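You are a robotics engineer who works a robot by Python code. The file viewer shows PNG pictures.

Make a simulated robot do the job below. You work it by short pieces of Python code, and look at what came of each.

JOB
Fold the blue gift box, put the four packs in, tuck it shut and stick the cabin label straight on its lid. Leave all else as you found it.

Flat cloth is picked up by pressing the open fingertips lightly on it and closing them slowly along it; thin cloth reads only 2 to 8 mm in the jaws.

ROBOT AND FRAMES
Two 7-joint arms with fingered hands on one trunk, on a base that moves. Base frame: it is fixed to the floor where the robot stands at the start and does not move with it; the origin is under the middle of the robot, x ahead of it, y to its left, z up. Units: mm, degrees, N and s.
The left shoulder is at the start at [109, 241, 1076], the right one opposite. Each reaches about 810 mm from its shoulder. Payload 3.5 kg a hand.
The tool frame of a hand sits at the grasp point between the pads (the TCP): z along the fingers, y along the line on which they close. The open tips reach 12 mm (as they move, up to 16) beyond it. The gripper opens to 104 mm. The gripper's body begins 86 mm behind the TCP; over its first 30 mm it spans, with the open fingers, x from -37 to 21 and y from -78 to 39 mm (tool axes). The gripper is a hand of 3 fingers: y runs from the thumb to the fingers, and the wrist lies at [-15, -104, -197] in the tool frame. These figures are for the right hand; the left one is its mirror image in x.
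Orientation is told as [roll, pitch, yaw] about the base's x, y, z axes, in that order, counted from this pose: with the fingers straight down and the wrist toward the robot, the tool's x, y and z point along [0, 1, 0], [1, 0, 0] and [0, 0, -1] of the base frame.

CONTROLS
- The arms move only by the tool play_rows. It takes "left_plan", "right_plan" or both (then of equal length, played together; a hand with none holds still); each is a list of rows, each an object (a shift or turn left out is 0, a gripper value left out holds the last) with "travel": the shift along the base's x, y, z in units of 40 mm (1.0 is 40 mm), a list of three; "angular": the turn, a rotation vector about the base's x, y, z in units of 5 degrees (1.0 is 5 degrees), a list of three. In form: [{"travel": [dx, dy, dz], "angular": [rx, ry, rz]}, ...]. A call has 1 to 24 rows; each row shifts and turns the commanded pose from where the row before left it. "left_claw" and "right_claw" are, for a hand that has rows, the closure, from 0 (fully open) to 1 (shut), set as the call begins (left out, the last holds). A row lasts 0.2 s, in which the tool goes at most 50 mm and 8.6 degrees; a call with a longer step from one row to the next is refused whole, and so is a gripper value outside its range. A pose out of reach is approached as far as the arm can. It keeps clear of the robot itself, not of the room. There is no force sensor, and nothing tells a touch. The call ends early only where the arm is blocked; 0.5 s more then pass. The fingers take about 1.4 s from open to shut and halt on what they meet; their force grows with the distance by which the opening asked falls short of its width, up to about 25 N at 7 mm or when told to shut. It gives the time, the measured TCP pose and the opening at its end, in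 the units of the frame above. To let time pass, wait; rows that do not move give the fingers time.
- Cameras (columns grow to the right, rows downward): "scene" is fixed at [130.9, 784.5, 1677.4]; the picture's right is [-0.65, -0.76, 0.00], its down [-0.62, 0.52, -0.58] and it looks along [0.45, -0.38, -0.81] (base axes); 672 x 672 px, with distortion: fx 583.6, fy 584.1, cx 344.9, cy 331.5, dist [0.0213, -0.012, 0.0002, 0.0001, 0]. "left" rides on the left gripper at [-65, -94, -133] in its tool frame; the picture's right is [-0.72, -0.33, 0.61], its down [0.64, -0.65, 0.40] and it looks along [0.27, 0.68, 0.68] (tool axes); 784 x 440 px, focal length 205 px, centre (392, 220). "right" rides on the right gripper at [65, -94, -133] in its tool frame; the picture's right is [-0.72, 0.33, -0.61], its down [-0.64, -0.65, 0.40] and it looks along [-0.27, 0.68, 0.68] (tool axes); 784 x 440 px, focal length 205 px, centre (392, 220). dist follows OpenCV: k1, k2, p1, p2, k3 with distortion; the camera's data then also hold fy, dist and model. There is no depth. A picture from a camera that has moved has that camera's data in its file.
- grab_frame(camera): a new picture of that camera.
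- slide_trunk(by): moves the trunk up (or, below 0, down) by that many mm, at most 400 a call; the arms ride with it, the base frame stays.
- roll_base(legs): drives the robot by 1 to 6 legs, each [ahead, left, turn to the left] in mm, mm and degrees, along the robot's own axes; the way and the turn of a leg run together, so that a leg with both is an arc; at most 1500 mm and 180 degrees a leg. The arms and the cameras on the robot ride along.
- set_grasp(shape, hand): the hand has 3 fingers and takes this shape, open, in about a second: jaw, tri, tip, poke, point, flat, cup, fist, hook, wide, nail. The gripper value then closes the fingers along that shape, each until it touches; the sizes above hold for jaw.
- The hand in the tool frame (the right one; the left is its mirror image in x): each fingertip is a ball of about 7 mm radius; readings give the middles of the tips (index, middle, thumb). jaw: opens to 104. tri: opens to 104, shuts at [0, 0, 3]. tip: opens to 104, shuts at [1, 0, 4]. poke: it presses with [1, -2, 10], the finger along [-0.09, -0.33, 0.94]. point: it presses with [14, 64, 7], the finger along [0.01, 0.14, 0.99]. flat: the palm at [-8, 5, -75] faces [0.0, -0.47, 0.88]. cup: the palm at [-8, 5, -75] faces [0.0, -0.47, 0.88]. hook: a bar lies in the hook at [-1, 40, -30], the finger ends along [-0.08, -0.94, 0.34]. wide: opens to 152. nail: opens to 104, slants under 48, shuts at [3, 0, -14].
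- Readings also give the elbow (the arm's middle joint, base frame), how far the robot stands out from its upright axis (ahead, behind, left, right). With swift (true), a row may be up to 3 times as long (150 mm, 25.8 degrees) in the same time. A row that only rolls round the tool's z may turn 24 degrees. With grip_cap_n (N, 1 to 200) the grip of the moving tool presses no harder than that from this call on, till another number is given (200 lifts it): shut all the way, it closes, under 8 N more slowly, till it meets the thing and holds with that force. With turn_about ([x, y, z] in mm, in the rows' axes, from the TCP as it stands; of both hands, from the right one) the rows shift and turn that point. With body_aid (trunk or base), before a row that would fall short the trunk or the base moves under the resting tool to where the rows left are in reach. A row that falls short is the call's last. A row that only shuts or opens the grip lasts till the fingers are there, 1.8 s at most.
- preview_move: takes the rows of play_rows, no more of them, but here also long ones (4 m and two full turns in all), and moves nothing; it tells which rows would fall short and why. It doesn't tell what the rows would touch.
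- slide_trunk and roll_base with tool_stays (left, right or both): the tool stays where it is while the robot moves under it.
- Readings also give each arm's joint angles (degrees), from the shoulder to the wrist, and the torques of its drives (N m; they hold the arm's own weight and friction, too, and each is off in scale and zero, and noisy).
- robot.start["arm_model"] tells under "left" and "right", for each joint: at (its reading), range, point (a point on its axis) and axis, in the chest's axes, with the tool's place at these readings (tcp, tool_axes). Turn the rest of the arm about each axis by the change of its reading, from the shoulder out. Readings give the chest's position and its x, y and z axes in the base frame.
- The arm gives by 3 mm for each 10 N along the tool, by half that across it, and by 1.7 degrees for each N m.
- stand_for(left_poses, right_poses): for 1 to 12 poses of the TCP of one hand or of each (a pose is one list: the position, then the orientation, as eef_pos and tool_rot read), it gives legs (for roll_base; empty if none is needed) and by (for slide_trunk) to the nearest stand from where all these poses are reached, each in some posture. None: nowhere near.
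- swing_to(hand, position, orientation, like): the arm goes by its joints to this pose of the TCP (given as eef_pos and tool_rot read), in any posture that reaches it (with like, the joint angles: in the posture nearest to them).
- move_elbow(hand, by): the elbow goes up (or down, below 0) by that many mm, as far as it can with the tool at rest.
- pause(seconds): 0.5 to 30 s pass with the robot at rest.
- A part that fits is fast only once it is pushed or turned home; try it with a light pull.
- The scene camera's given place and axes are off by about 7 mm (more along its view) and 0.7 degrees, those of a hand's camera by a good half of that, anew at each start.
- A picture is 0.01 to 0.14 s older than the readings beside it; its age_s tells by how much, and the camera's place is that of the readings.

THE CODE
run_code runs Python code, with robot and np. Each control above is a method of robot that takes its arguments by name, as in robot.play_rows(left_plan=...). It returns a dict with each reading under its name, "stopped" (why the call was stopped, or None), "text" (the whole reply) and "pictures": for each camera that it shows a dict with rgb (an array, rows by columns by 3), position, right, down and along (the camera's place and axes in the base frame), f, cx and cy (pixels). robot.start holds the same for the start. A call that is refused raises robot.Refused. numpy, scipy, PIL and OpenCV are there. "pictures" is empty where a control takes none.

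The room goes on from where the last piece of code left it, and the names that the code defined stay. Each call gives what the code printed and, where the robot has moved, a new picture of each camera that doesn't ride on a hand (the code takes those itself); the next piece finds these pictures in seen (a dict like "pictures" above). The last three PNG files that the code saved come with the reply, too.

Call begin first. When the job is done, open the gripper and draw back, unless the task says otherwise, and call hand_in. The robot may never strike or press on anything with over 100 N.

Request:
begin()

```text
The code runs in /workdir/runs/start0.
time_s: 0.0
left_eef_pos: [350.6, 446.3, 1070.8]
left_tool_rot: [-0.2, 0.1, 0.0]
left_opening: 103.8
left_shape: jaw
left_fingertips: [[-6.0, 57.2, 2.4], [11.1, 59.5, 4.2], [-0.1, -58.4, 2.0]]
left_joint angles: [16.3, 75.9, 58.7, 124.2, 93.1, -115.2, 24.3]
left_joint torques: [2.02, 10.57, 4.22, 0.58, -0.17, 0.58, 0.06]
left_elbow: [124.3, 540.3, 1028.1]
right_eef_pos: [461.7, 49.3, 1053.5]
right_tool_rot: [0.0, 0.0, 0.0]
right_opening: 103.6
right_shape: jaw
right_fingertips: [[6.0, 57.6, 2.7], [-10.8, 59.8, 4.2], [-0.1, -58.7, 2.3]]
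right_joint angles: [118.8, 2.6, -69.4, 102.2, -109.6, 112.5, -88.5]
right_joint torques: [13.08, 0.55, 4.51, -1.91, -0.53, -0.09, 0.21]
right_elbow: [402.1, -226.9, 1158.6]
trunk travel left (down, up): [-175.0, 579.0]
robot x, y, heading: [-1.2, 0.5, -0.3]
stands out: [538.0, 240.0, 604.0, 304.0]
chest position: [88.8, -1.3, 1080.5]
chest axes: [[0.9685, 0.0, -0.2489], [0.0, 1.0, 0.0], [0.2489, 0.0, 0.9685]]
at 0 s; pictures: scene
```

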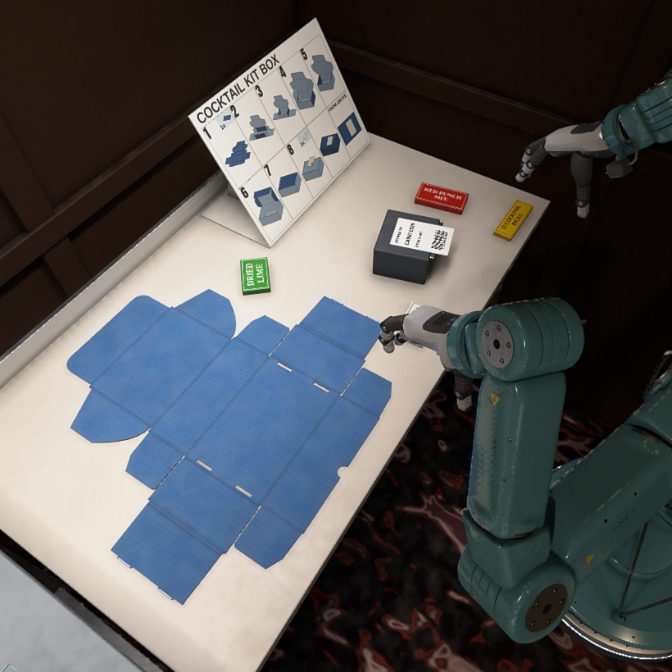

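```python
from PIL import Image
import cv2, os
print(os.getcwd())
print(robot.start.keys())
def save(p, name, scale=1):
    im = Image.fromarray(p['rgb'] if isinstance(p, dict) else p)
    if scale!=1: im = im.resize((int(im.width*scale), int(im.height*scale)), Image.LANCZOS)
    im.save(name)
s = robot.grab_frame(camera='scene')
print(s['text'])
print({k:(v if k!='rgb' else v.shape) for k,v in s['pictures']['scene'].items()})
S0=s['pictures']['scene']
l = robot.grab_frame(camera='left'); r = robot.grab_frame(camera='right')
print({k:(v if k!='rgb' else v.shape) for k,v in l['pictures']['left'].items()})
print({k:(v if k!='rgb' else v.shape) for k,v in r['pictures']['right'].items()})
save(S0,'s.png',2); save(l['pictures']['left'],'l.png',1.5); save(r['pictures']['right'],'r.png',1.5)
print(robot.start['arm_model'])
```

```text
/workdir/runs/start0
dict_keys(['stopped', 'text', 'time_s', 'left_eef_pos', 'left_tool_rot', 'left_opening', 'left_shape', 'left_fingertips', 'left_joint angles', 'left_joint torques', 'left_elbow', 'right_eef_pos', 'right_tool_rot', 'right_opening', 'right_shape', 'right_fingertips', 'right_joint angles', 'right_joint torques', 'right_elbow', 'trunk travel left (down, up)', 'robot x, y, heading', 'stands out', 'chest position', 'chest axes', 'pictures', 'arm_model'])
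taken
{'position': array([ 130.9,  784.5, 1677.4]), 'right': array([-0.6454, -0.7638,  0.    ]), 'down': array([-0.6202,  0.524 , -0.5837]), 'along': array([ 0.4459, -0.3767, -0.812 ]), 'f': 583.6, 'cx': 344.9, 'cy': 331.5, 'fy': 584.1, 'dist': array([ 0.0213, -0.012 ,  0.0002,  0.0001,  0.    ]), 'model': 'radial', 'age_s': 0.084, 'rgb': (672, 672, 3)}
{'position': array([ 254.2,  380.1, 1202.3]), 'right': array([-0.3272, -0.7188, -0.6134]), 'down': array([-0.6519,  0.6416, -0.4041]), 'along': array([ 0.684 ,  0.2677, -0.6786]), 'f': 204.9, 'cx': 392.0, 'cy': 220.0, 'age_s': 0.041, 'rgb': (440, 784, 3)}
{'position': array([ 365.9,  114.3, 1186.4]), 'right': array([ 0.3268, -0.7192,  0.6132]), 'down': array([-0.6523, -0.6411, -0.4044]), 'along': array([ 0.6839, -0.2678, -0.6786]), 'f': 204.9, 'cx': 392.0, 'cy': 220.0, 'age_s': 0.022, 'rgb': (440, 784, 3)}
{'left': {'at': [16.27, 75.87, 58.73, 124.23, 93.08, -115.17, 24.33], 'range': [[-66.0, 170.0], [-23.0, 147.0], [-147.0, 147.0], [2.0, 144.0], [-164.0, 164.0], [-115.0, 115.0], [-172.0, 172.0]], 'point': [[20.0, 173.5, 0.0], [20.0, 240.5, 0.0], [26.2, 328.3, -21.2], [48.3, 539.0, -43.6], [70.4, 532.2, 47.1], [104.7, 461.6, 219.3], [147.7, 461.5, 185.0]], 'axis': [[0.0, -1.0, 0.0], [0.9599, 0.0, 0.2802], [-0.0684, -0.9697, 0.2343], [0.9615, -0.1267, -0.2437], [-0.1815, 0.373, -0.9099], [-0.2576, -0.911, -0.3221], [-0.7818, 0.0006, 0.6235]], 'slides': [False, False, False, False, False, False, False], 'tcp': [255.0, 446.3, 54.3], 'tool_axes': [[0.0008, 1.0, 0.0], [0.9685, -0.0008, 0.2491], [0.2491, -0.0002, -0.9685]]}, 'right': {'at': [118.78, 2.64, -69.4, 102.21, -109.64, 112.5, -88.52], 'range': [[-66.0, 170.0], [-23.0, 147.0], [-147.0, 147.0], [2.0, 144.0], [-164.0, 164.0], [-115.0, 115.0], [-172.0, 172.0]], 'point': [[20.0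, -173.5, 0.0], [20.0, -240.5, 0.0], [99.2, -244.7, 43.5], [280.3, -227.5, 154.5], [276.1, -140.9, 189.6], [216.7, 34.0, 231.3], [259.7, 34.0, 197.0]], 'axis': [[0.0, -1.0, 0.0], [0.4815, 0.0, -0.8765], [0.8755, -0.046, 0.481], [-0.4649, -0.3515, 0.8126], [-0.3138, 0.9236, 0.22], [-0.6235, -0.0257, -0.7814], [0.7816, -0.0002, -0.6237]], 'slides': [False, False, False, False, False, False, False], 'tcp': [366.9, 49.0, 66.2], 'tool_axes': [[0.0002, 1.0, 0.0], [0.9685, -0.0002, 0.2489], [0.2489, -0.0001, -0.9685]]}}
at 0 s; pictures: s.png, l.png, r.png
```

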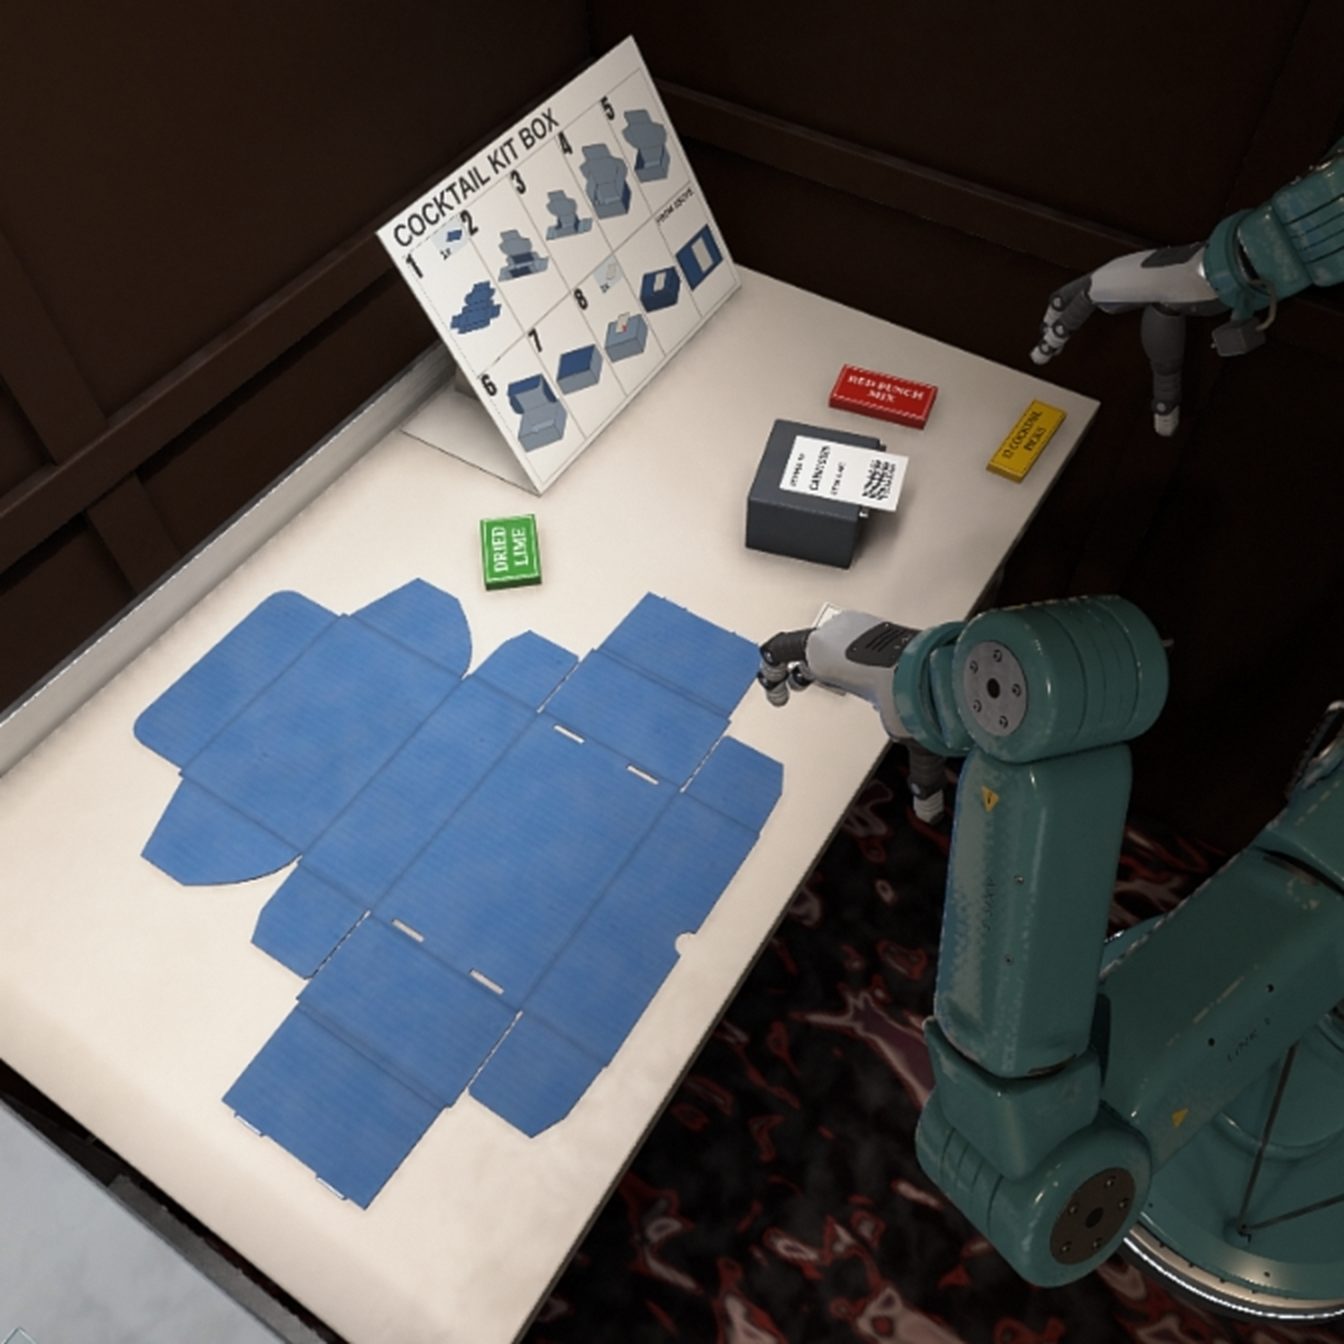

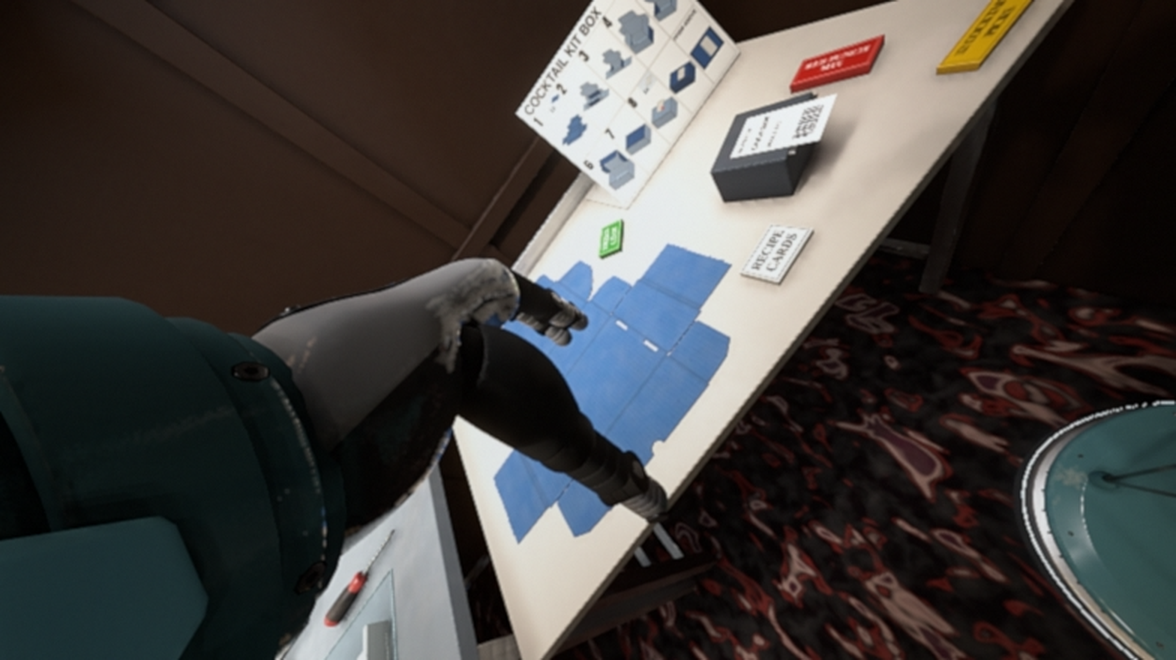

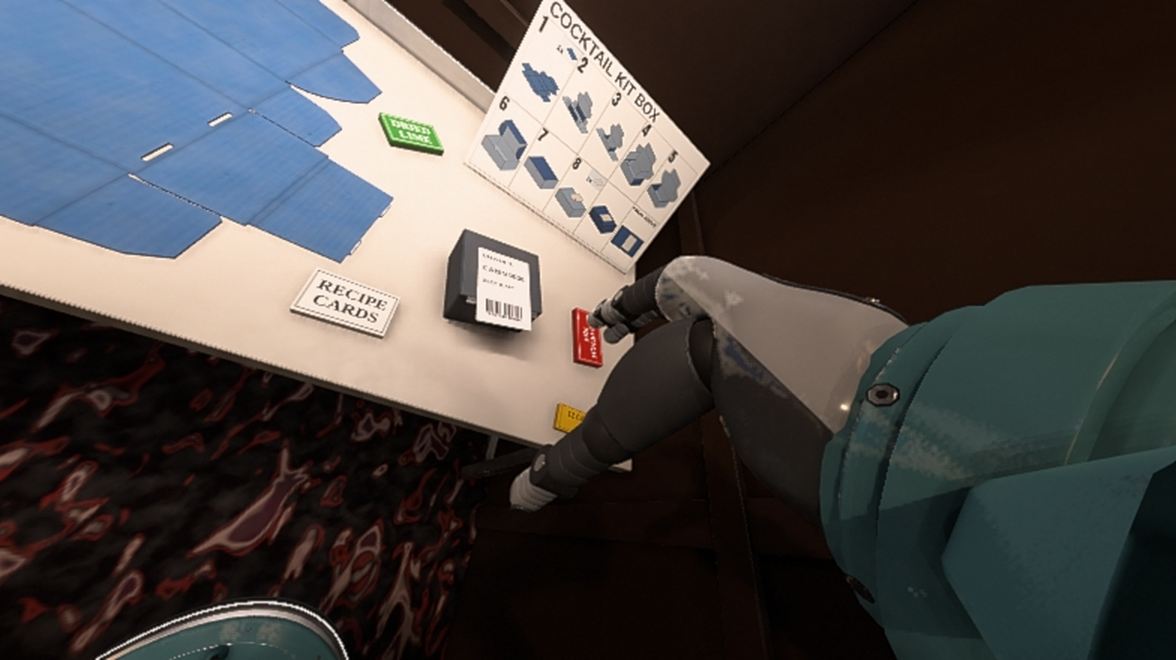

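```python
import numpy as np, pickle
from scipy.spatial.transform import Rotation as Rot
np.set_printoptions(precision=1, suppress=True, linewidth=160)
L0=l['pictures']['left']; R0=r['pictures']['right']
def Kd(p):
    K=np.array([[p['f'],0,p['cx']],[0,p.get('fy',p['f']),p['cy']],[0,0,1.]])
    return K, np.array(p.get('dist',np.zeros(5)),float)
def Rc(p): return np.array([p['right'],p['down'],p['along']],float)
def proj(p,P):
    P=np.asarray(P,float); sh=P.shape[:-1]
    Q=(P.reshape(-1,3)-p['position'])@Rc(p).T
    K,d=Kd(p)
    x=Q[:,0]/Q[:,2]; y=Q[:,1]/Q[:,2]; r2=x*x+y*y
    k=1+d[0]*r2+d[1]*r2*r2+d[4]*r2**3
    xd=x*k+2*d[2]*x*y+d[3]*(r2+2*x*x); yd=y*k+d[2]*(r2+2*y*y)+2*d[3]*x*y
    uv=np.stack([K[0,0]*xd+K[0,2],K[1,1]*yd+K[1,2]],-1)
    uv[Q[:,2]<=1]=-1e4
    return uv.reshape(*sh,2)
def ray(p,uv):
    K,d=Kd(p)
    n=cv2.undistortPoints(np.array(uv,float).reshape(1,1,2),K,d).ravel()
    v=Rc(p).T@np.array([n[0],n[1],1]); return v/np.linalg.norm(v)
def onz(p,uv,z):
    v=ray(p,uv); return p['position']+v*(z-p['position'][2])/v[2]
def tri(obs):
    A=np.zeros((3,3)); b=np.zeros(3)
    for p,uv in obs:
        v=ray(p,uv); M=np.eye(3)-np.outer(v,v); A+=M; b+=M@p['position']
    X=np.linalg.solve(A,b)
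    return X,[float(np.round(np.linalg.norm(np.cross(X-p['position'],ray(p,uv))),1)) for p,uv in obs]
def crop(p,box,name,scale=4,grid=0):
    im=p['rgb'] if isinstance(p,dict) else p
    x0,y0,x1,y1=box
    c=cv2.resize(im[y0:y1,x0:x1],None,fx=scale,fy=scale,interpolation=cv2.INTER_CUBIC)
    if grid:
        c=c.copy()
        for x in range((x0//grid+1)*grid,x1,grid):
            X=int((x-x0+.5)*scale); cv2.line(c,(X,0),(X,8),(255,255,0),1); cv2.putText(c,str(x),(X-12,22),0,.4,(255,255,0),1)
        for y in range((y0//grid+1)*grid,y1,grid):
            Y=int((y-y0+.5)*scale); cv2.line(c,(0,Y),(8,Y),(255,255,0),1); cv2.putText(c,str(y),(10,Y+4),0,.4,(255,255,0),1)
    Image.fromarray(c).save(name)
pts={'tabcorner_near':((725/2,1208/2),None,None)}
# inner right flap far corner, ear corner, slots
c=[[(S0,(650/2,592/2)),(L0,(668/1.5,244/1.5)),(R0,(393/1.5,196/1.5))],
   [(S0,(568/2,733/2)),(L0,(622/1.5,325/1.5)),(R0,(220/1.5,120/1.5))],
   [(S0,(643/2,774/2)),(L0,(651/1.5,346/1.5)),(R0,(157/1.5,153/1.5))],
   [(S0,(418/2,578/2)),(L0,(580/1.5,261/1.5)),(R0,(382/1.5,93/1.5))]]
for o in c: print(tri(o), tri(o[1:]), tri(o[:2]))
crop(S0,(180,10,380,255),'a.png',5)
crop(R0,(300,0,480,190),'b.png',6)
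```

```text
(array([723.1, 329.9, 767.4]), [5.9, 9.1, 3.9]) (array([705.5, 323.5, 785.8]), [1.9, 1.9]) (array([742.7, 320.6, 744. ]), [4.5, 4.5])
(array([642.9, 493.4, 764. ]), [4.8, 8.1, 4.8]) (array([628.4, 481.1, 782. ]), [0.2, 0.2]) (array([657.5, 490.6, 745.5]), [2.7, 2.7])
(array([562.7, 468.7, 765.1]), [4.8, 7.1, 4.5]) (array([552.3, 458.7, 780.9]), [0.4, 0.4]) (array([575.7, 465.5, 745.3]), [1.1, 1.1])
(array([895. , 497.2, 762.4]), [5.2, 8.4, 3.7]) (array([872.3, 485. , 780.2]), [0.6, 0.6]) (array([908.2, 494.8, 751.1]), [5.5, 5.5])
at 0 s; pictures: a.png, b.png
```

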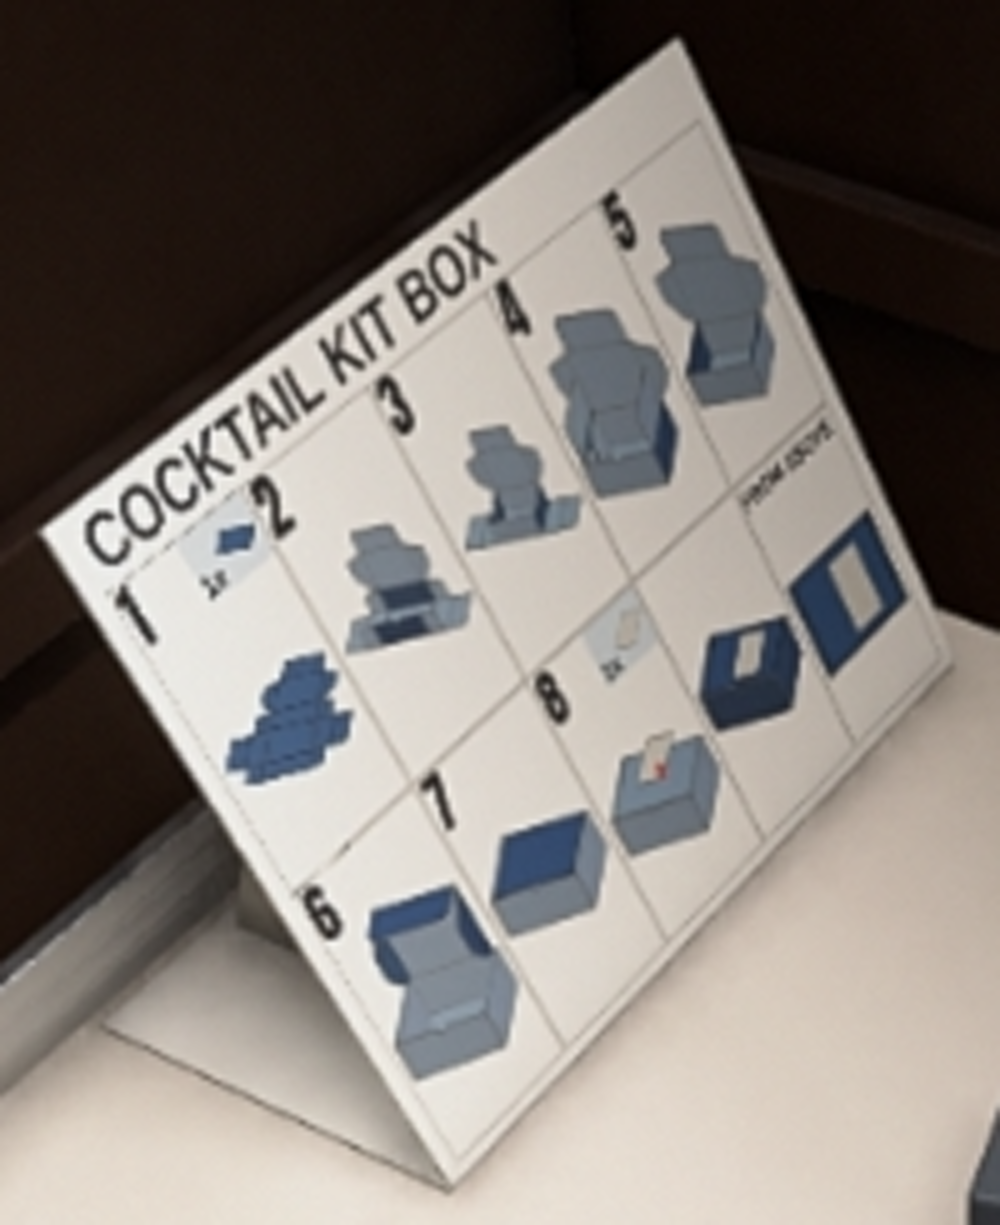

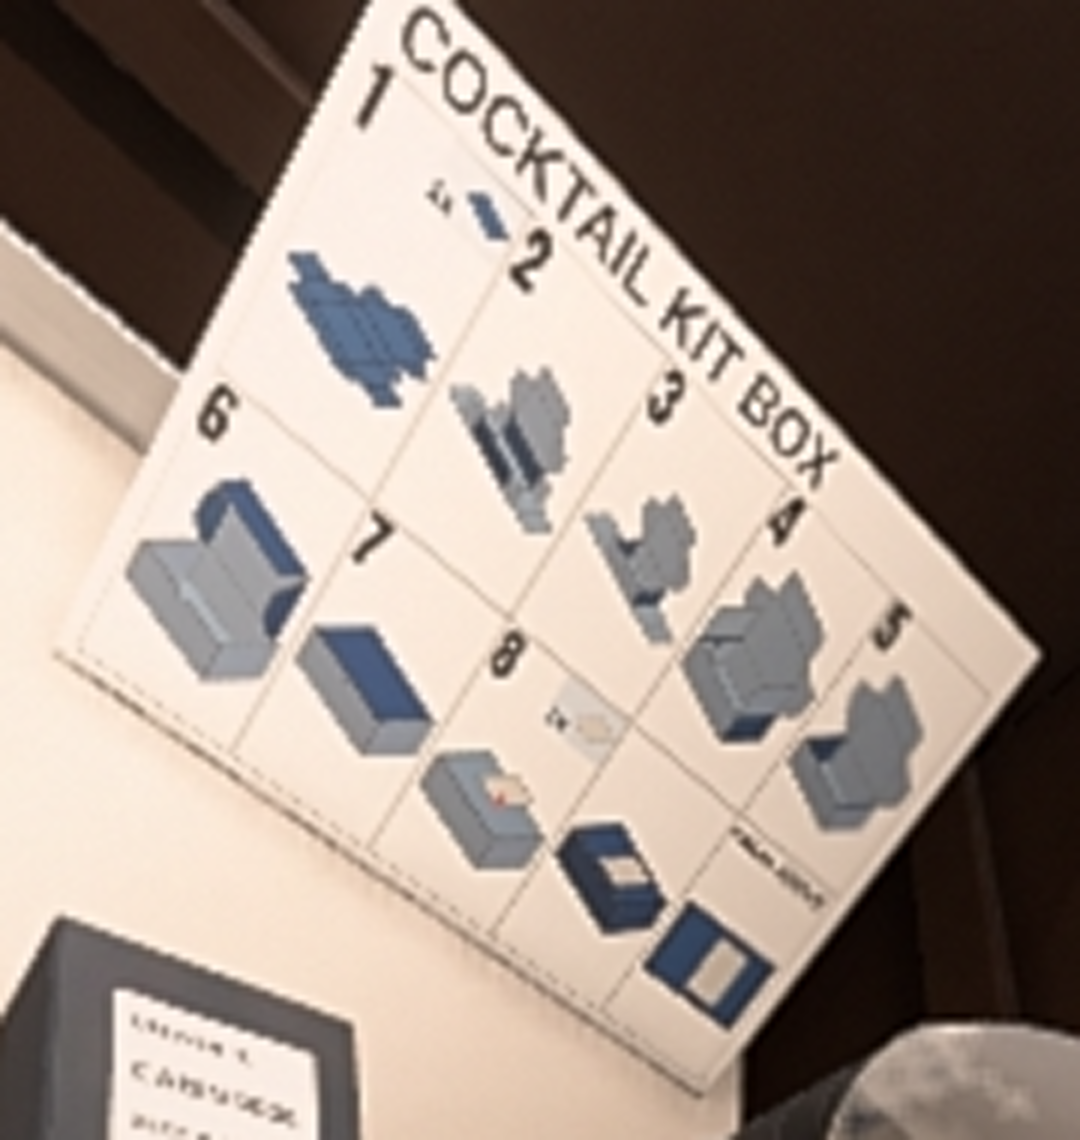

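```python
def ortho(p,z,xr,yr,res=1.0,grid=50,name=None,marks=()):
    xs=np.arange(xr[1],xr[0],-res); ys=np.arange(yr[1],yr[0],-res)
    X,Y=np.meshgrid(xs,ys,indexing='ij')
    uv=proj(p,np.stack([X,Y,np.full_like(X,z)],-1)).astype(np.float32)
    im=cv2.remap(p['rgb'],uv[...,0],uv[...,1],cv2.INTER_CUBIC)
    if grid:
        ov=im.copy()
        for x in range(int(np.ceil(xr[0]/grid)*grid),int(xr[1]),grid):
            r_=int(round((xr[1]-x)/res)); cv2.line(ov,(0,r_),(im.shape[1],r_),(255,255,0),1)
        for y in range(int(np.ceil(yr[0]/grid)*grid),int(yr[1]),grid):
            c_=int(round((yr[1]-y)/res)); cv2.line(ov,(c_,0),(c_,im.shape[0]),(255,255,0),1)
        im=cv2.addWeighted(im,.75,ov,.25,0)
        for x in range(int(np.ceil(xr[0]/grid)*grid),int(xr[1]),grid):
            r_=int(round((xr[1]-x)/res)); cv2.putText(im,str(x),(2,r_-2),0,.4,(255,0,0),1)
        for y in range(int(np.ceil(yr[0]/grid)*grid),int(yr[1]),grid):
            c_=int(round((yr[1]-y)/res)); cv2.putText(im,str(y),(c_+2,12),0,.4,(255,0,0),1)
    for m in marks:
        cv2.circle(im,(int(round((yr[1]-m[1])/res)),int(round((xr[1]-m[0])/res))),3,(255,0,0),1)
    if name: Image.fromarray(im).save(name)
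    return im
_=ortho(S0,765,(350,1150),(-250,1150),1.0,50,'o.png')
```

```text
at 0 s; pictures: o.png
```

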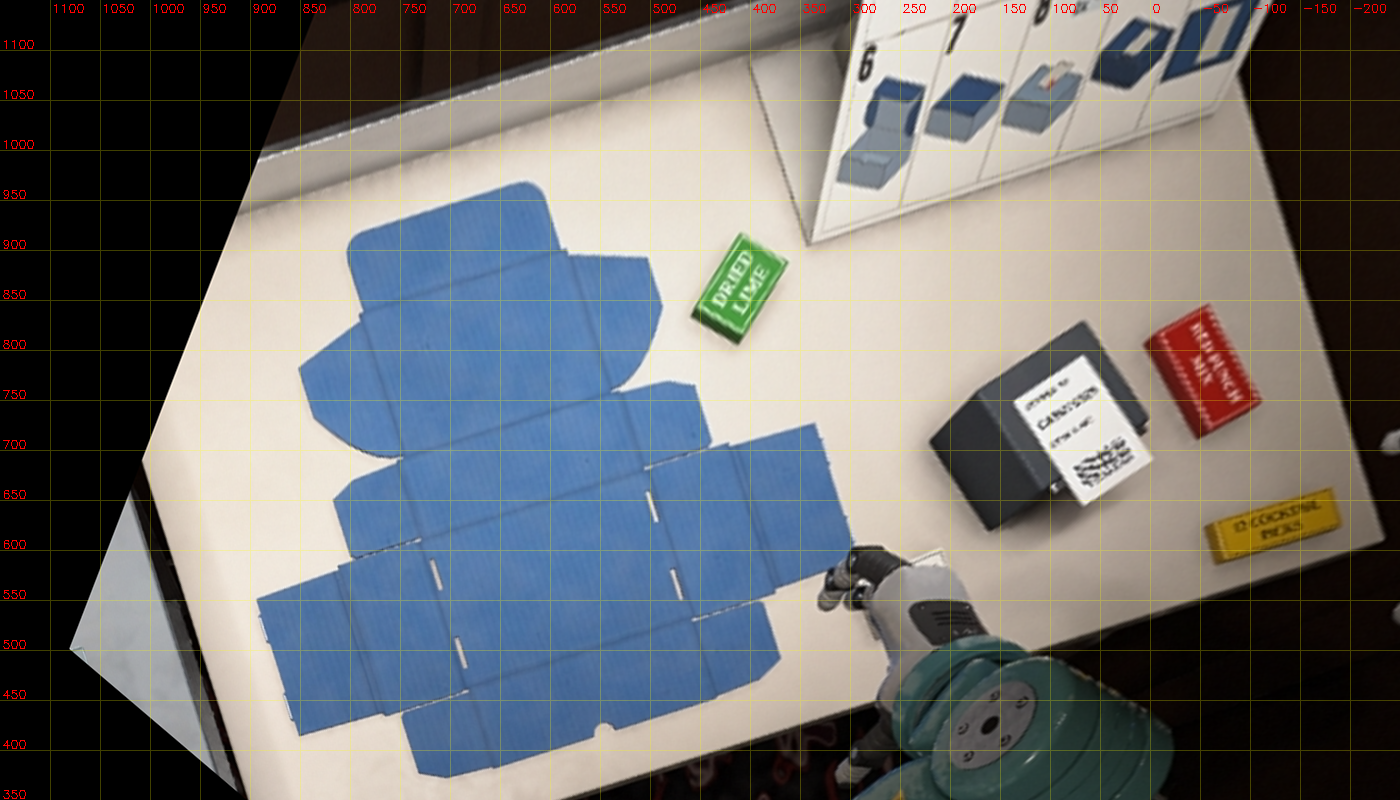

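```python
R00=np.array([[0,1,0],[1,0,0],[0,0,-1.]]).T
def rpy2R(rpy): return Rot.from_euler('xyz',rpy,degrees=True).as_matrix()@R00
def R2rpy(R): return Rot.from_matrix(R@R00.T).as_euler('xyz',degrees=True)
ST={'last':robot.start}; CMD={}
def meas(h):
    r=ST['last']; return np.array(r[h+'_eef_pos'],float), rpy2R(r[h+'_tool_rot'])
def sync(hs=('left','right')):
    for h in hs: CMD[h]=meas(h)
sync()
def upd(r):
    if 'left_eef_pos' in r: ST['last']=r
    if r.get('stopped'): print('STOPPED:',r['stopped'])
    return r
def rv(R): return Rot.from_matrix(R).as_rotvec(degrees=True)
def Rv(v): return Rot.from_rotvec(v,degrees=True).as_matrix()
def Rz(a): return Rv([0,0,a])
def Ry(a): return Rv([0,a,0])
def Rx(a): return Rv([a,0,0])
def interp(a,b,n):
    w=rv(b[1]@a[1].T)
    return [(a[0]+(b[0]-a[0])*k/n, Rv(w*k/n)@a[1]) for k in range(1,n+1)]
def nsteps(a,b,v,w):
    return max(1,int(np.ceil(np.linalg.norm(b[0]-a[0])/v-1e-6)),int(np.ceil(np.linalg.norm(rv(b[1]@a[1].T))/w-1e-6)))
def torows(a,poses):
    rows=[]
    for b in poses:
        rows.append({'travel':[float(x) for x in (b[0]-a[0])/40],'angular':[float(x) for x in rv(b[1]@a[1].T)/5]}); a=b
    return rows
def play(paths,claw={},**kw):
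    n=max(len(v) for v in paths.values())
    paths={h:list(v)+[v[-1]]*(n-len(v)) for h,v in paths.items()}
    for i in range(0,n,24):
        a={}
        for h,v in paths.items():
            a[h+'_plan']=torows(CMD[h],v[i:i+24])
            if h in claw and claw[h] is not None: a[h+'_claw']=float(claw[h])
        r=upd(robot.play_rows(**a,**kw))
        for h,v in paths.items(): CMD[h]=v[i:i+24][-1]
        if r.get('stopped'):
            print(r['text'][:400]); sync(list(paths)); return r
    return r
def show(hs=('left','right')):
    r=ST['last']
    for h in hs:
        p,R=meas(h)
        print(h,'pos',p,'rpy',np.array(r[h+'_tool_rot']),'err',p-CMD[h][0],rv(R@CMD[h][1].T),'open',r[h+'_opening'],'q',np.array(r[h+'_joint angles']).round().astype(int))
def go(h,p=None,R=None,v=35,w=7,claw=None,**kw):
    b=(CMD[h][0] if p is None else np.array(p,float), CMD[h][1] if R is None else R)
    return play({h:interp(CMD[h],b,nsteps(CMD[h],b,v,w))},{h:claw},**kw)
def cam(c):
    p=robot.grab_frame(camera=c)['pictures'][c]
    if c!='scene': p['tcp']=meas(c)
    p['cam']=c
    return p
r=upd(robot.slide_trunk(by=120)); print(r['text']); sync()
go('left',CMD['left'][0]+[0,0,-40],Rz(60)@CMD['left'][1]); show()
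print(ST['last']['text'])
a=cam('left'); save(a,'l.png',1.5)
```

```text
time_s: 2.1
left_eef_pos: [351.0, 445.8, 1190.6]
left_tool_rot: [-0.1, -0.2, 0.0]
left_opening: 103.8
left_shape: jaw
left_fingertips: [[-6.0, 57.2, 2.4], [11.1, 59.5, 4.2], [-0.1, -58.4, 2.0]]
left_joint angles: [24.3, 77.9, 38.1, 119.7, 88.3, -110.3, 23.4]
left_joint torques: [3.78, 10.78, 5.02, 0.69, -0.07, 0.65, 0.11]
left_elbow: [104.3, 540.8, 1158.0]
right_eef_pos: [462.0, 50.0, 1172.9]
right_tool_rot: [0.2, 0.0, 0.1]
right_opening: 103.6
right_shape: jaw
right_fingertips: [[6.0, 57.6, 2.7], [-10.8, 59.8, 4.2], [-0.1, -58.7, 2.3]]
right_joint angles: [120.8, 5.5, -81.2, 94.7, -103.2, 98.2, -92.7]
right_joint torques: [13.24, 1.17, 4.82, -3.01, -0.49, -0.04, 0.15]
right_elbow: [344.3, -239.5, 1318.2]
trunk travel left (down, up): [-295.0, 459.0]
robot x, y, heading: [-1.1, 0.5, -0.3]
stands out: [538.0, 240.0, 605.0, 305.0]
chest position: [49.1, -0.7, 1197.8]
chest axes: [[0.991, 0.0, -0.1337], [0.0, 1.0, 0.0], [0.1337, 0.0, 0.991]]
left pos [ 350.8  445.6 1151.1] rpy [ 0.  -0.1 60.3] err [-0.2 -0.2  0.5] [-0.   0.1  0.3] open 103.8 q [  11   97   27  132   78 -114   93]
right pos [ 462.2   49.8 1175.2] rpy [0.2 0.  0.1] err [ 0.2 -0.2  2.3] [0. 0. 0.] open 103.6 q [ 120    6  -82   95 -104   98  -92]
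time_s: 4.5
left_eef_pos: [350.8, 445.6, 1151.1]
left_tool_rot: [0.0, -0.1, 60.3]
left_opening: 103.8
left_shape: jaw
left_fingertips: [[-6.0, 57.2, 2.4], [11.1, 59.5, 4.2], [-0.1, -58.4, 2.0]]
left_joint angles: [10.8, 97.0, 27.4, 131.6, 77.6, -114.3, 93.2]
left_joint torques: [3.61, 9.99, 6.05, -0.05, -0.44, 0.08, 0.05]
left_elbow: [88.3, 536.5, 1250.1]
right_eef_pos: [462.2, 49.8, 1175.2]
right_tool_rot: [0.2, 0.0, 0.1]
right_opening: 103.6
right_shape: jaw
right_fingertips: [[6.0, 57.6, 2.7], [-10.8, 59.8, 4.2], [-0.1, -58.7, 2.3]]
right_joint angles: [120.2, 5.6, -81.7, 95.1, -103.7, 97.8, -92.3]
right_joint torques: [12.89, 0.97, 4.84, -2.75, -0.52, -0.13, 0.16]
right_elbow: [345.2, -245.3, 1320.7]
left joints allow a turn about the tool's z of: [0.0, -110.0]
trunk travel left (down, up): [-295.0, 459.0]
robot x, y, heading: [-1.2, 0.5, -0.3]
stands out: [537.0, 240.0, 608.0, 305.0]
chest position: [46.2, -0.0, 1201.4]
chest axes: [[0.9916, 0.0, -0.1294], [0.0, 1.0, -0.0001], [0.1294, 0.0001, 0.9916]]
at 4 s; pictures: scene, l.png
```

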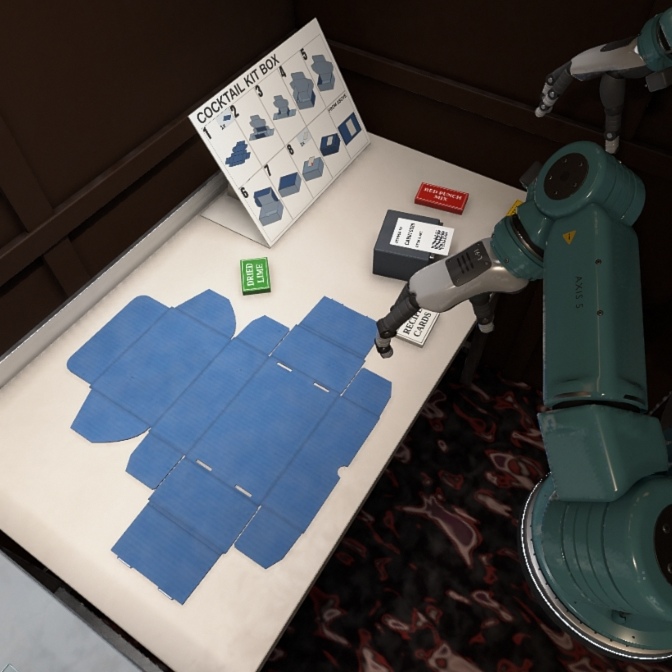

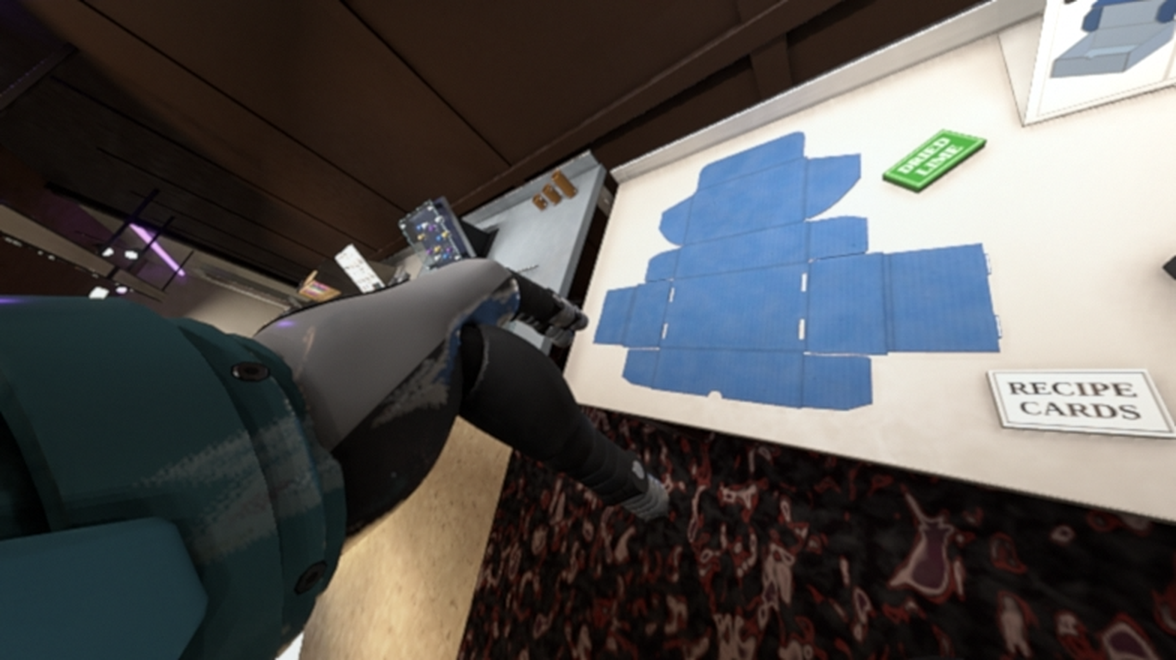

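```python
VIEWS=[S0,L0,R0,a]
L0['cam']='left'; R0['cam']='right'; S0['cam']='scene'
L0['tcp']=(np.array(robot.start['left_eef_pos']),rpy2R(robot.start['left_tool_rot']))
R0['tcp']=(np.array(robot.start['right_eef_pos']),rpy2R(robot.start['right_tool_rot']))
go('left',[440,330,1120],rpy2R([0,0,0]))
VIEWS.append(cam('left'))
go('right',[440,-150,1120],rpy2R([0,0,0]))
r=upd(robot.roll_base(legs=[[0,0,17.6]])); sync()
r=upd(robot.roll_base(legs=[[190,60,0]])); sync(); print(r['text'])
a=cam('left'); b=cam('right'); VIEWS+= [a,b]; save(a,'l.png',1.5); save(b,'r.png',1.5)
```

```text
STOPPED: stopped in row 5 (right hand): the arm was blocked; the commanded pose is now the measured one
time_s: 8.8
left_eef_pos: [439.3, 329.3, 1121.2]
left_tool_rot: [0.2, 0.0, -0.2]
left_opening: 103.8
left_shape: jaw
left_fingertips: [[-6.0, 57.2, 2.4], [11.1, 59.5, 4.2], [-0.1, -58.4, 2.0]]
left_joint angles: [-6.9, 108.9, 30.5, 127.0, 85.9, -65.3, 50.4]
left_joint torques: [5.15, 7.62, 6.41, -0.84, -0.33, 0.49, 0.05]
left_elbow: [118.5, 521.0, 1302.7]
right_eef_pos: [447.2, -24.2, 1148.9]
righ
time_s: 12.2
left_eef_pos: [481.6, 561.4, 1119.6]
left_tool_rot: [0.2, 0.2, 17.5]
left_opening: 103.8
left_shape: jaw
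left_fingertips: [[-6.0, 57.2, 2.4], [11.1, 59.5, 4.2], [-0.1, -58.4, 2.0]]
left_joint angles: [-6.9, 108.9, 30.5, 127.0, 85.9, -65.3, 50.4]
left_joint torques: [5.37, 7.61, 6.49, -0.85, -0.27, 0.39, 0.07]
left_elbow: [116.3, 648.8, 1303.5]
right_eef_pos: [597.1, 226.6, 1149.5]
right_tool_rot: [0.0, -0.2, 17.6]
right_opening: 103.6
right_shape: jaw
right_fingertips: [[6.0, 57.6, 2.7], [-10.8, 59.8, 4.2], [-0.1, -58.7, 2.3]]
right_joint angles: [117.6, 20.0, -81.9, 112.6, -104.1, 97.9, -89.6]
right_joint torques: [12.46, 0.8, 5.11, -3.01, -0.48, -0.17, 0.09]
right_elbow: [582.1, -82.8, 1305.6]
trunk travel left (down, up): [-297.0, 457.0]
robot x, y, heading: [160.6, 116.0, 17.6]
stands out: [523.0, 240.0, 596.0, 373.0]
chest position: [207.0, 128.7, 1203.5]
chest axes: [[0.945, 0.2999, -0.1301], [-0.3025, 0.9531, -0.0001], [0.1239, 0.0395, 0.9915]]
at 12 s; pictures: scene, l.png, r.png
```

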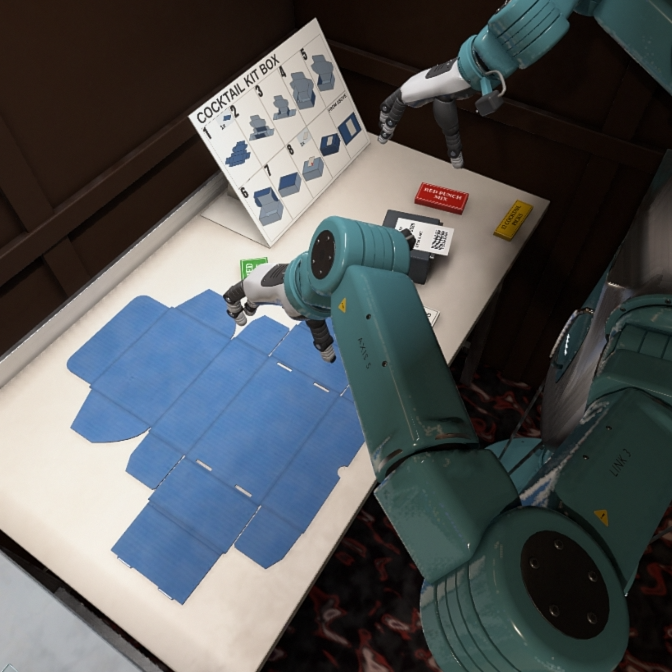

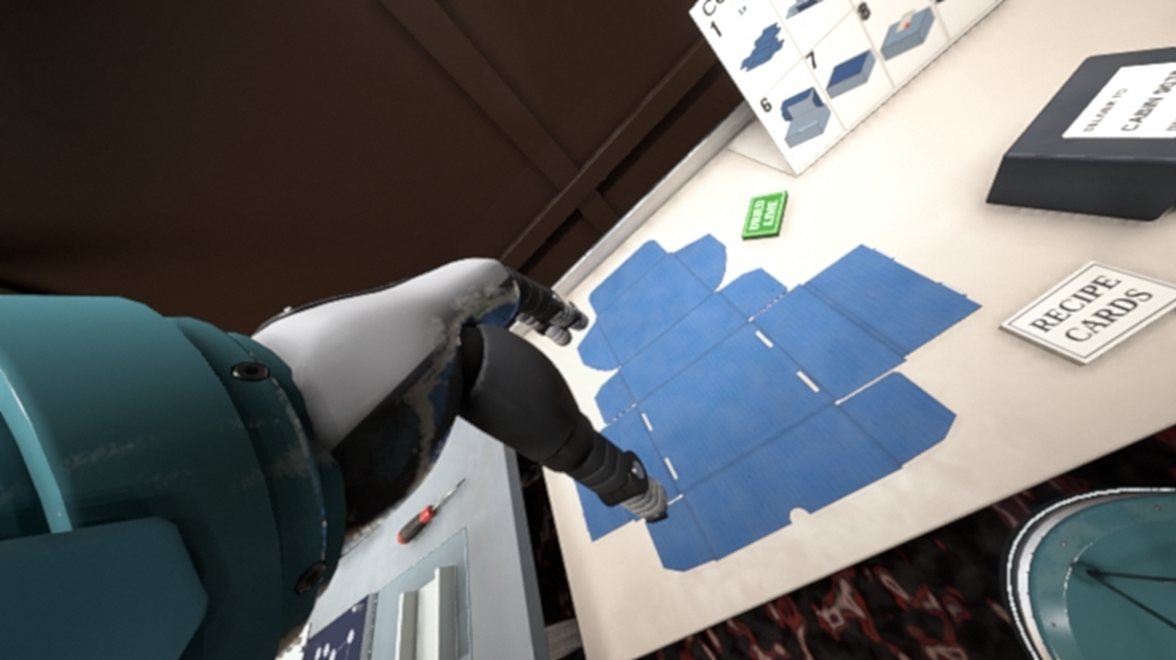

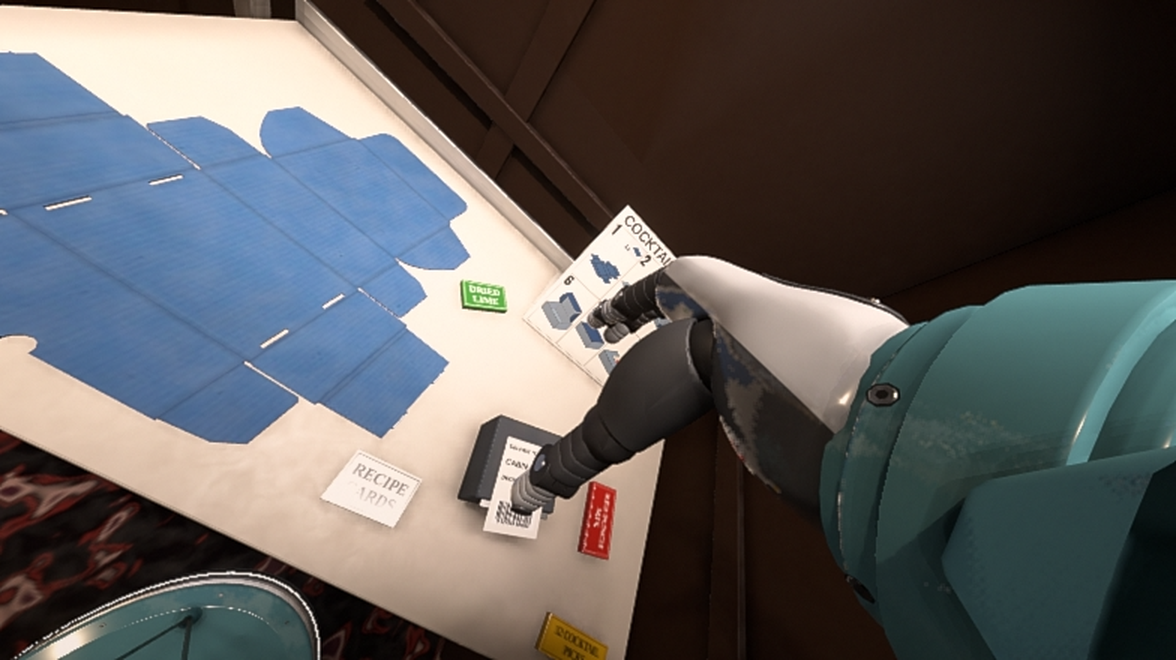

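```python
TH=17.6; RT=Rz(TH)   # table frame -> world
class Halt(Exception): pass
def toT(p):
    q=dict(p)
    if q.get('T'): return q
    for k in ('position','right','down','along'): q[k]=RT.T@np.array(p[k],float)
    if 'tcp' in p: q['tcp']=(RT.T@p['tcp'][0],RT.T@p['tcp'][1])
    q['T']=True
    return q
VIEWS=[toT(v) for v in VIEWS]; S0=VIEWS[0]
def meas(h):
    r=ST['last']; return RT.T@np.array(r[h+'_eef_pos'],float), RT.T@rpy2R(r[h+'_tool_rot'])
def torows(a,poses):
    rows=[]
    for b in poses:
        rows.append({'travel':[float(x) for x in RT@(b[0]-a[0])/40],'angular':[float(x) for x in RT@rv(b[1]@a[1].T)/5]}); a=b
    return rows
def cam(c):
    p=toT(robot.grab_frame(camera=c)['pictures'][c])
    if c!='scene': p['tcp']=meas(c)
    p['cam']=c
    return p
def play(paths,claw={},soft=False,**kw):
    n=max(len(v) for v in paths.values())
    paths={h:list(v)+[v[-1]]*(n-len(v)) for h,v in paths.items()}
    for i in range(0,n,24):
        a={}
        for h,v in paths.items():
            a[h+'_plan']=torows(CMD[h],v[i:i+24])
            if h in claw and claw[h] is not None: a[h+'_claw']=float(claw[h])
        r=upd(robot.play_rows(**a,**kw))
        for h,v in paths.items(): CMD[h]=v[i:i+24][-1]
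        if r.get('stopped'):
            sync(list(paths))
            if not soft: show(); raise Halt(r['stopped'])
            return r
    return r
def show(hs=('left','right')):
    r=ST['last']
    for h in hs:
        p,R=meas(h)
        print(h,'pos',p,'rpy',R2rpy(R),'err',p-CMD[h][0],rv(R@CMD[h][1].T),'open',r[h+'_opening'],'q',np.array(r[h+'_joint angles']).round().astype(int),'elb',(RT.T@np.array(r[h+'_elbow'])).round())
def base():
    b=ST['last']['robot x, y, heading']; return (RT.T@[b[0],b[1],0])[:2], b[2]-TH
def wpose(P):
    return [float(x) for x in RT@P[0]]+[float(x) for x in R2rpy(RT@P[1])]
def preview(paths):
    r=robot.preview_move(**{h+'_plan':torows(CMD[h],v) for h,v in paths.items()}); return r['text']
sync()
r=upd(robot.roll_base(legs=[[0,220,0]])); sync(); show(); print(base())
_=ortho(S0,765,(480,1250),(-500,800),1.0,50,'o.png')
print(preview({'right':[(np.array([850,-100,1100.]),rpy2R([0,-20,0]))]}))
```

```text
left pos [ 627.9  611.9 1120.1] rpy [0.2 0.  0. ] err [0. 0. 0.] [0. 0. 0.] open 103.8 q [ -7 109  30 127  86 -65  50] elb [ 304.  802. 1305.]
right pos [ 636.9  257.7 1150.5] rpy [-0.  -0.3  0. ] err [0. 0. 0.] [0. 0. 0.] open 103.6 q [ 118   20  -82  113 -104   98  -90] elb [ 531.  -35. 1305.]
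(array([189.6, 279.7]), 0.29999999999999716)
every row is in reach
right fingertips at the last pose, as now bent (base frame): [[891.0, 183.0, 1116.0], [897.0, 167.0, 1116.0], [788.0, 143.0, 1077.0]]
at 14 s; pictures: scene, o.png
```

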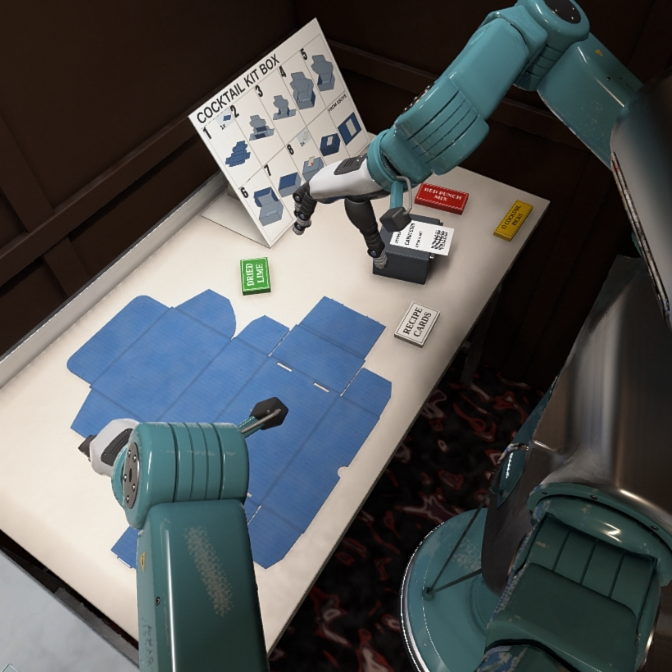

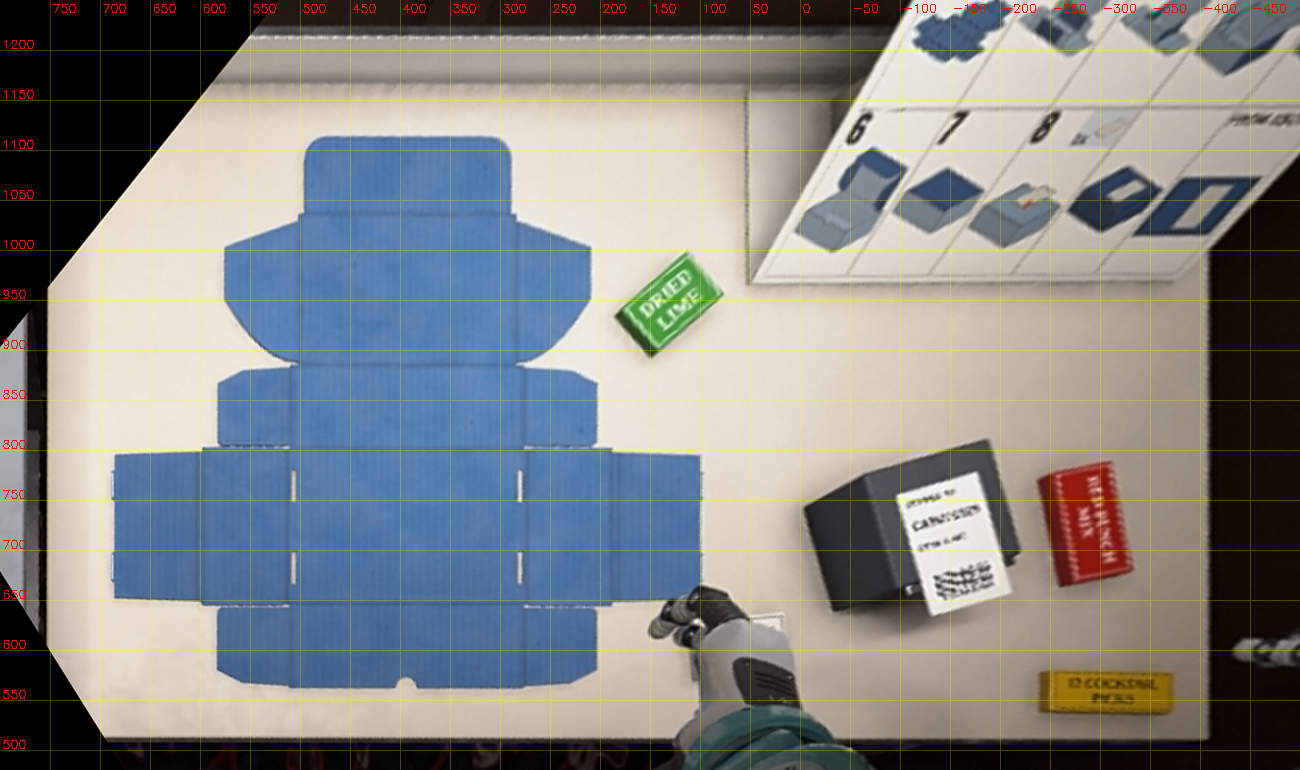

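```python
b=cam('right'); a=cam('left'); VIEWS+=[a,b]
go('right',[760,50,1100],rpy2R([0,-10,-10]),v=30); show(['right']); VIEWS.append(cam('right'))
go('right',[860,-120,1040],rpy2R([0,-10,-25]),v=25); show(['right'])
b=cam('right'); VIEWS.append(b); save(b,'r.png',2)
```

```text
right pos [ 758.9   48.2 1100.4] rpy [  0.2 -10.   -9.6] err [-1.1 -1.8  0.4] [ 0.2 -0.   0.4] open 103.6 q [ 108   51  -89  112 -125   81 -107] elb [ 464. -174. 1244.]
right pos [ 857.9 -120.8 1040.7] rpy [ -0.   -9.7 -24.6] err [-2.1 -0.8  0.7] [0.1 0.3 0.4] open 103.6 q [ 101   51  -93   78 -127   63 -119] elb [ 463. -175. 1214.]
at 19 s; pictures: scene, r.png
```

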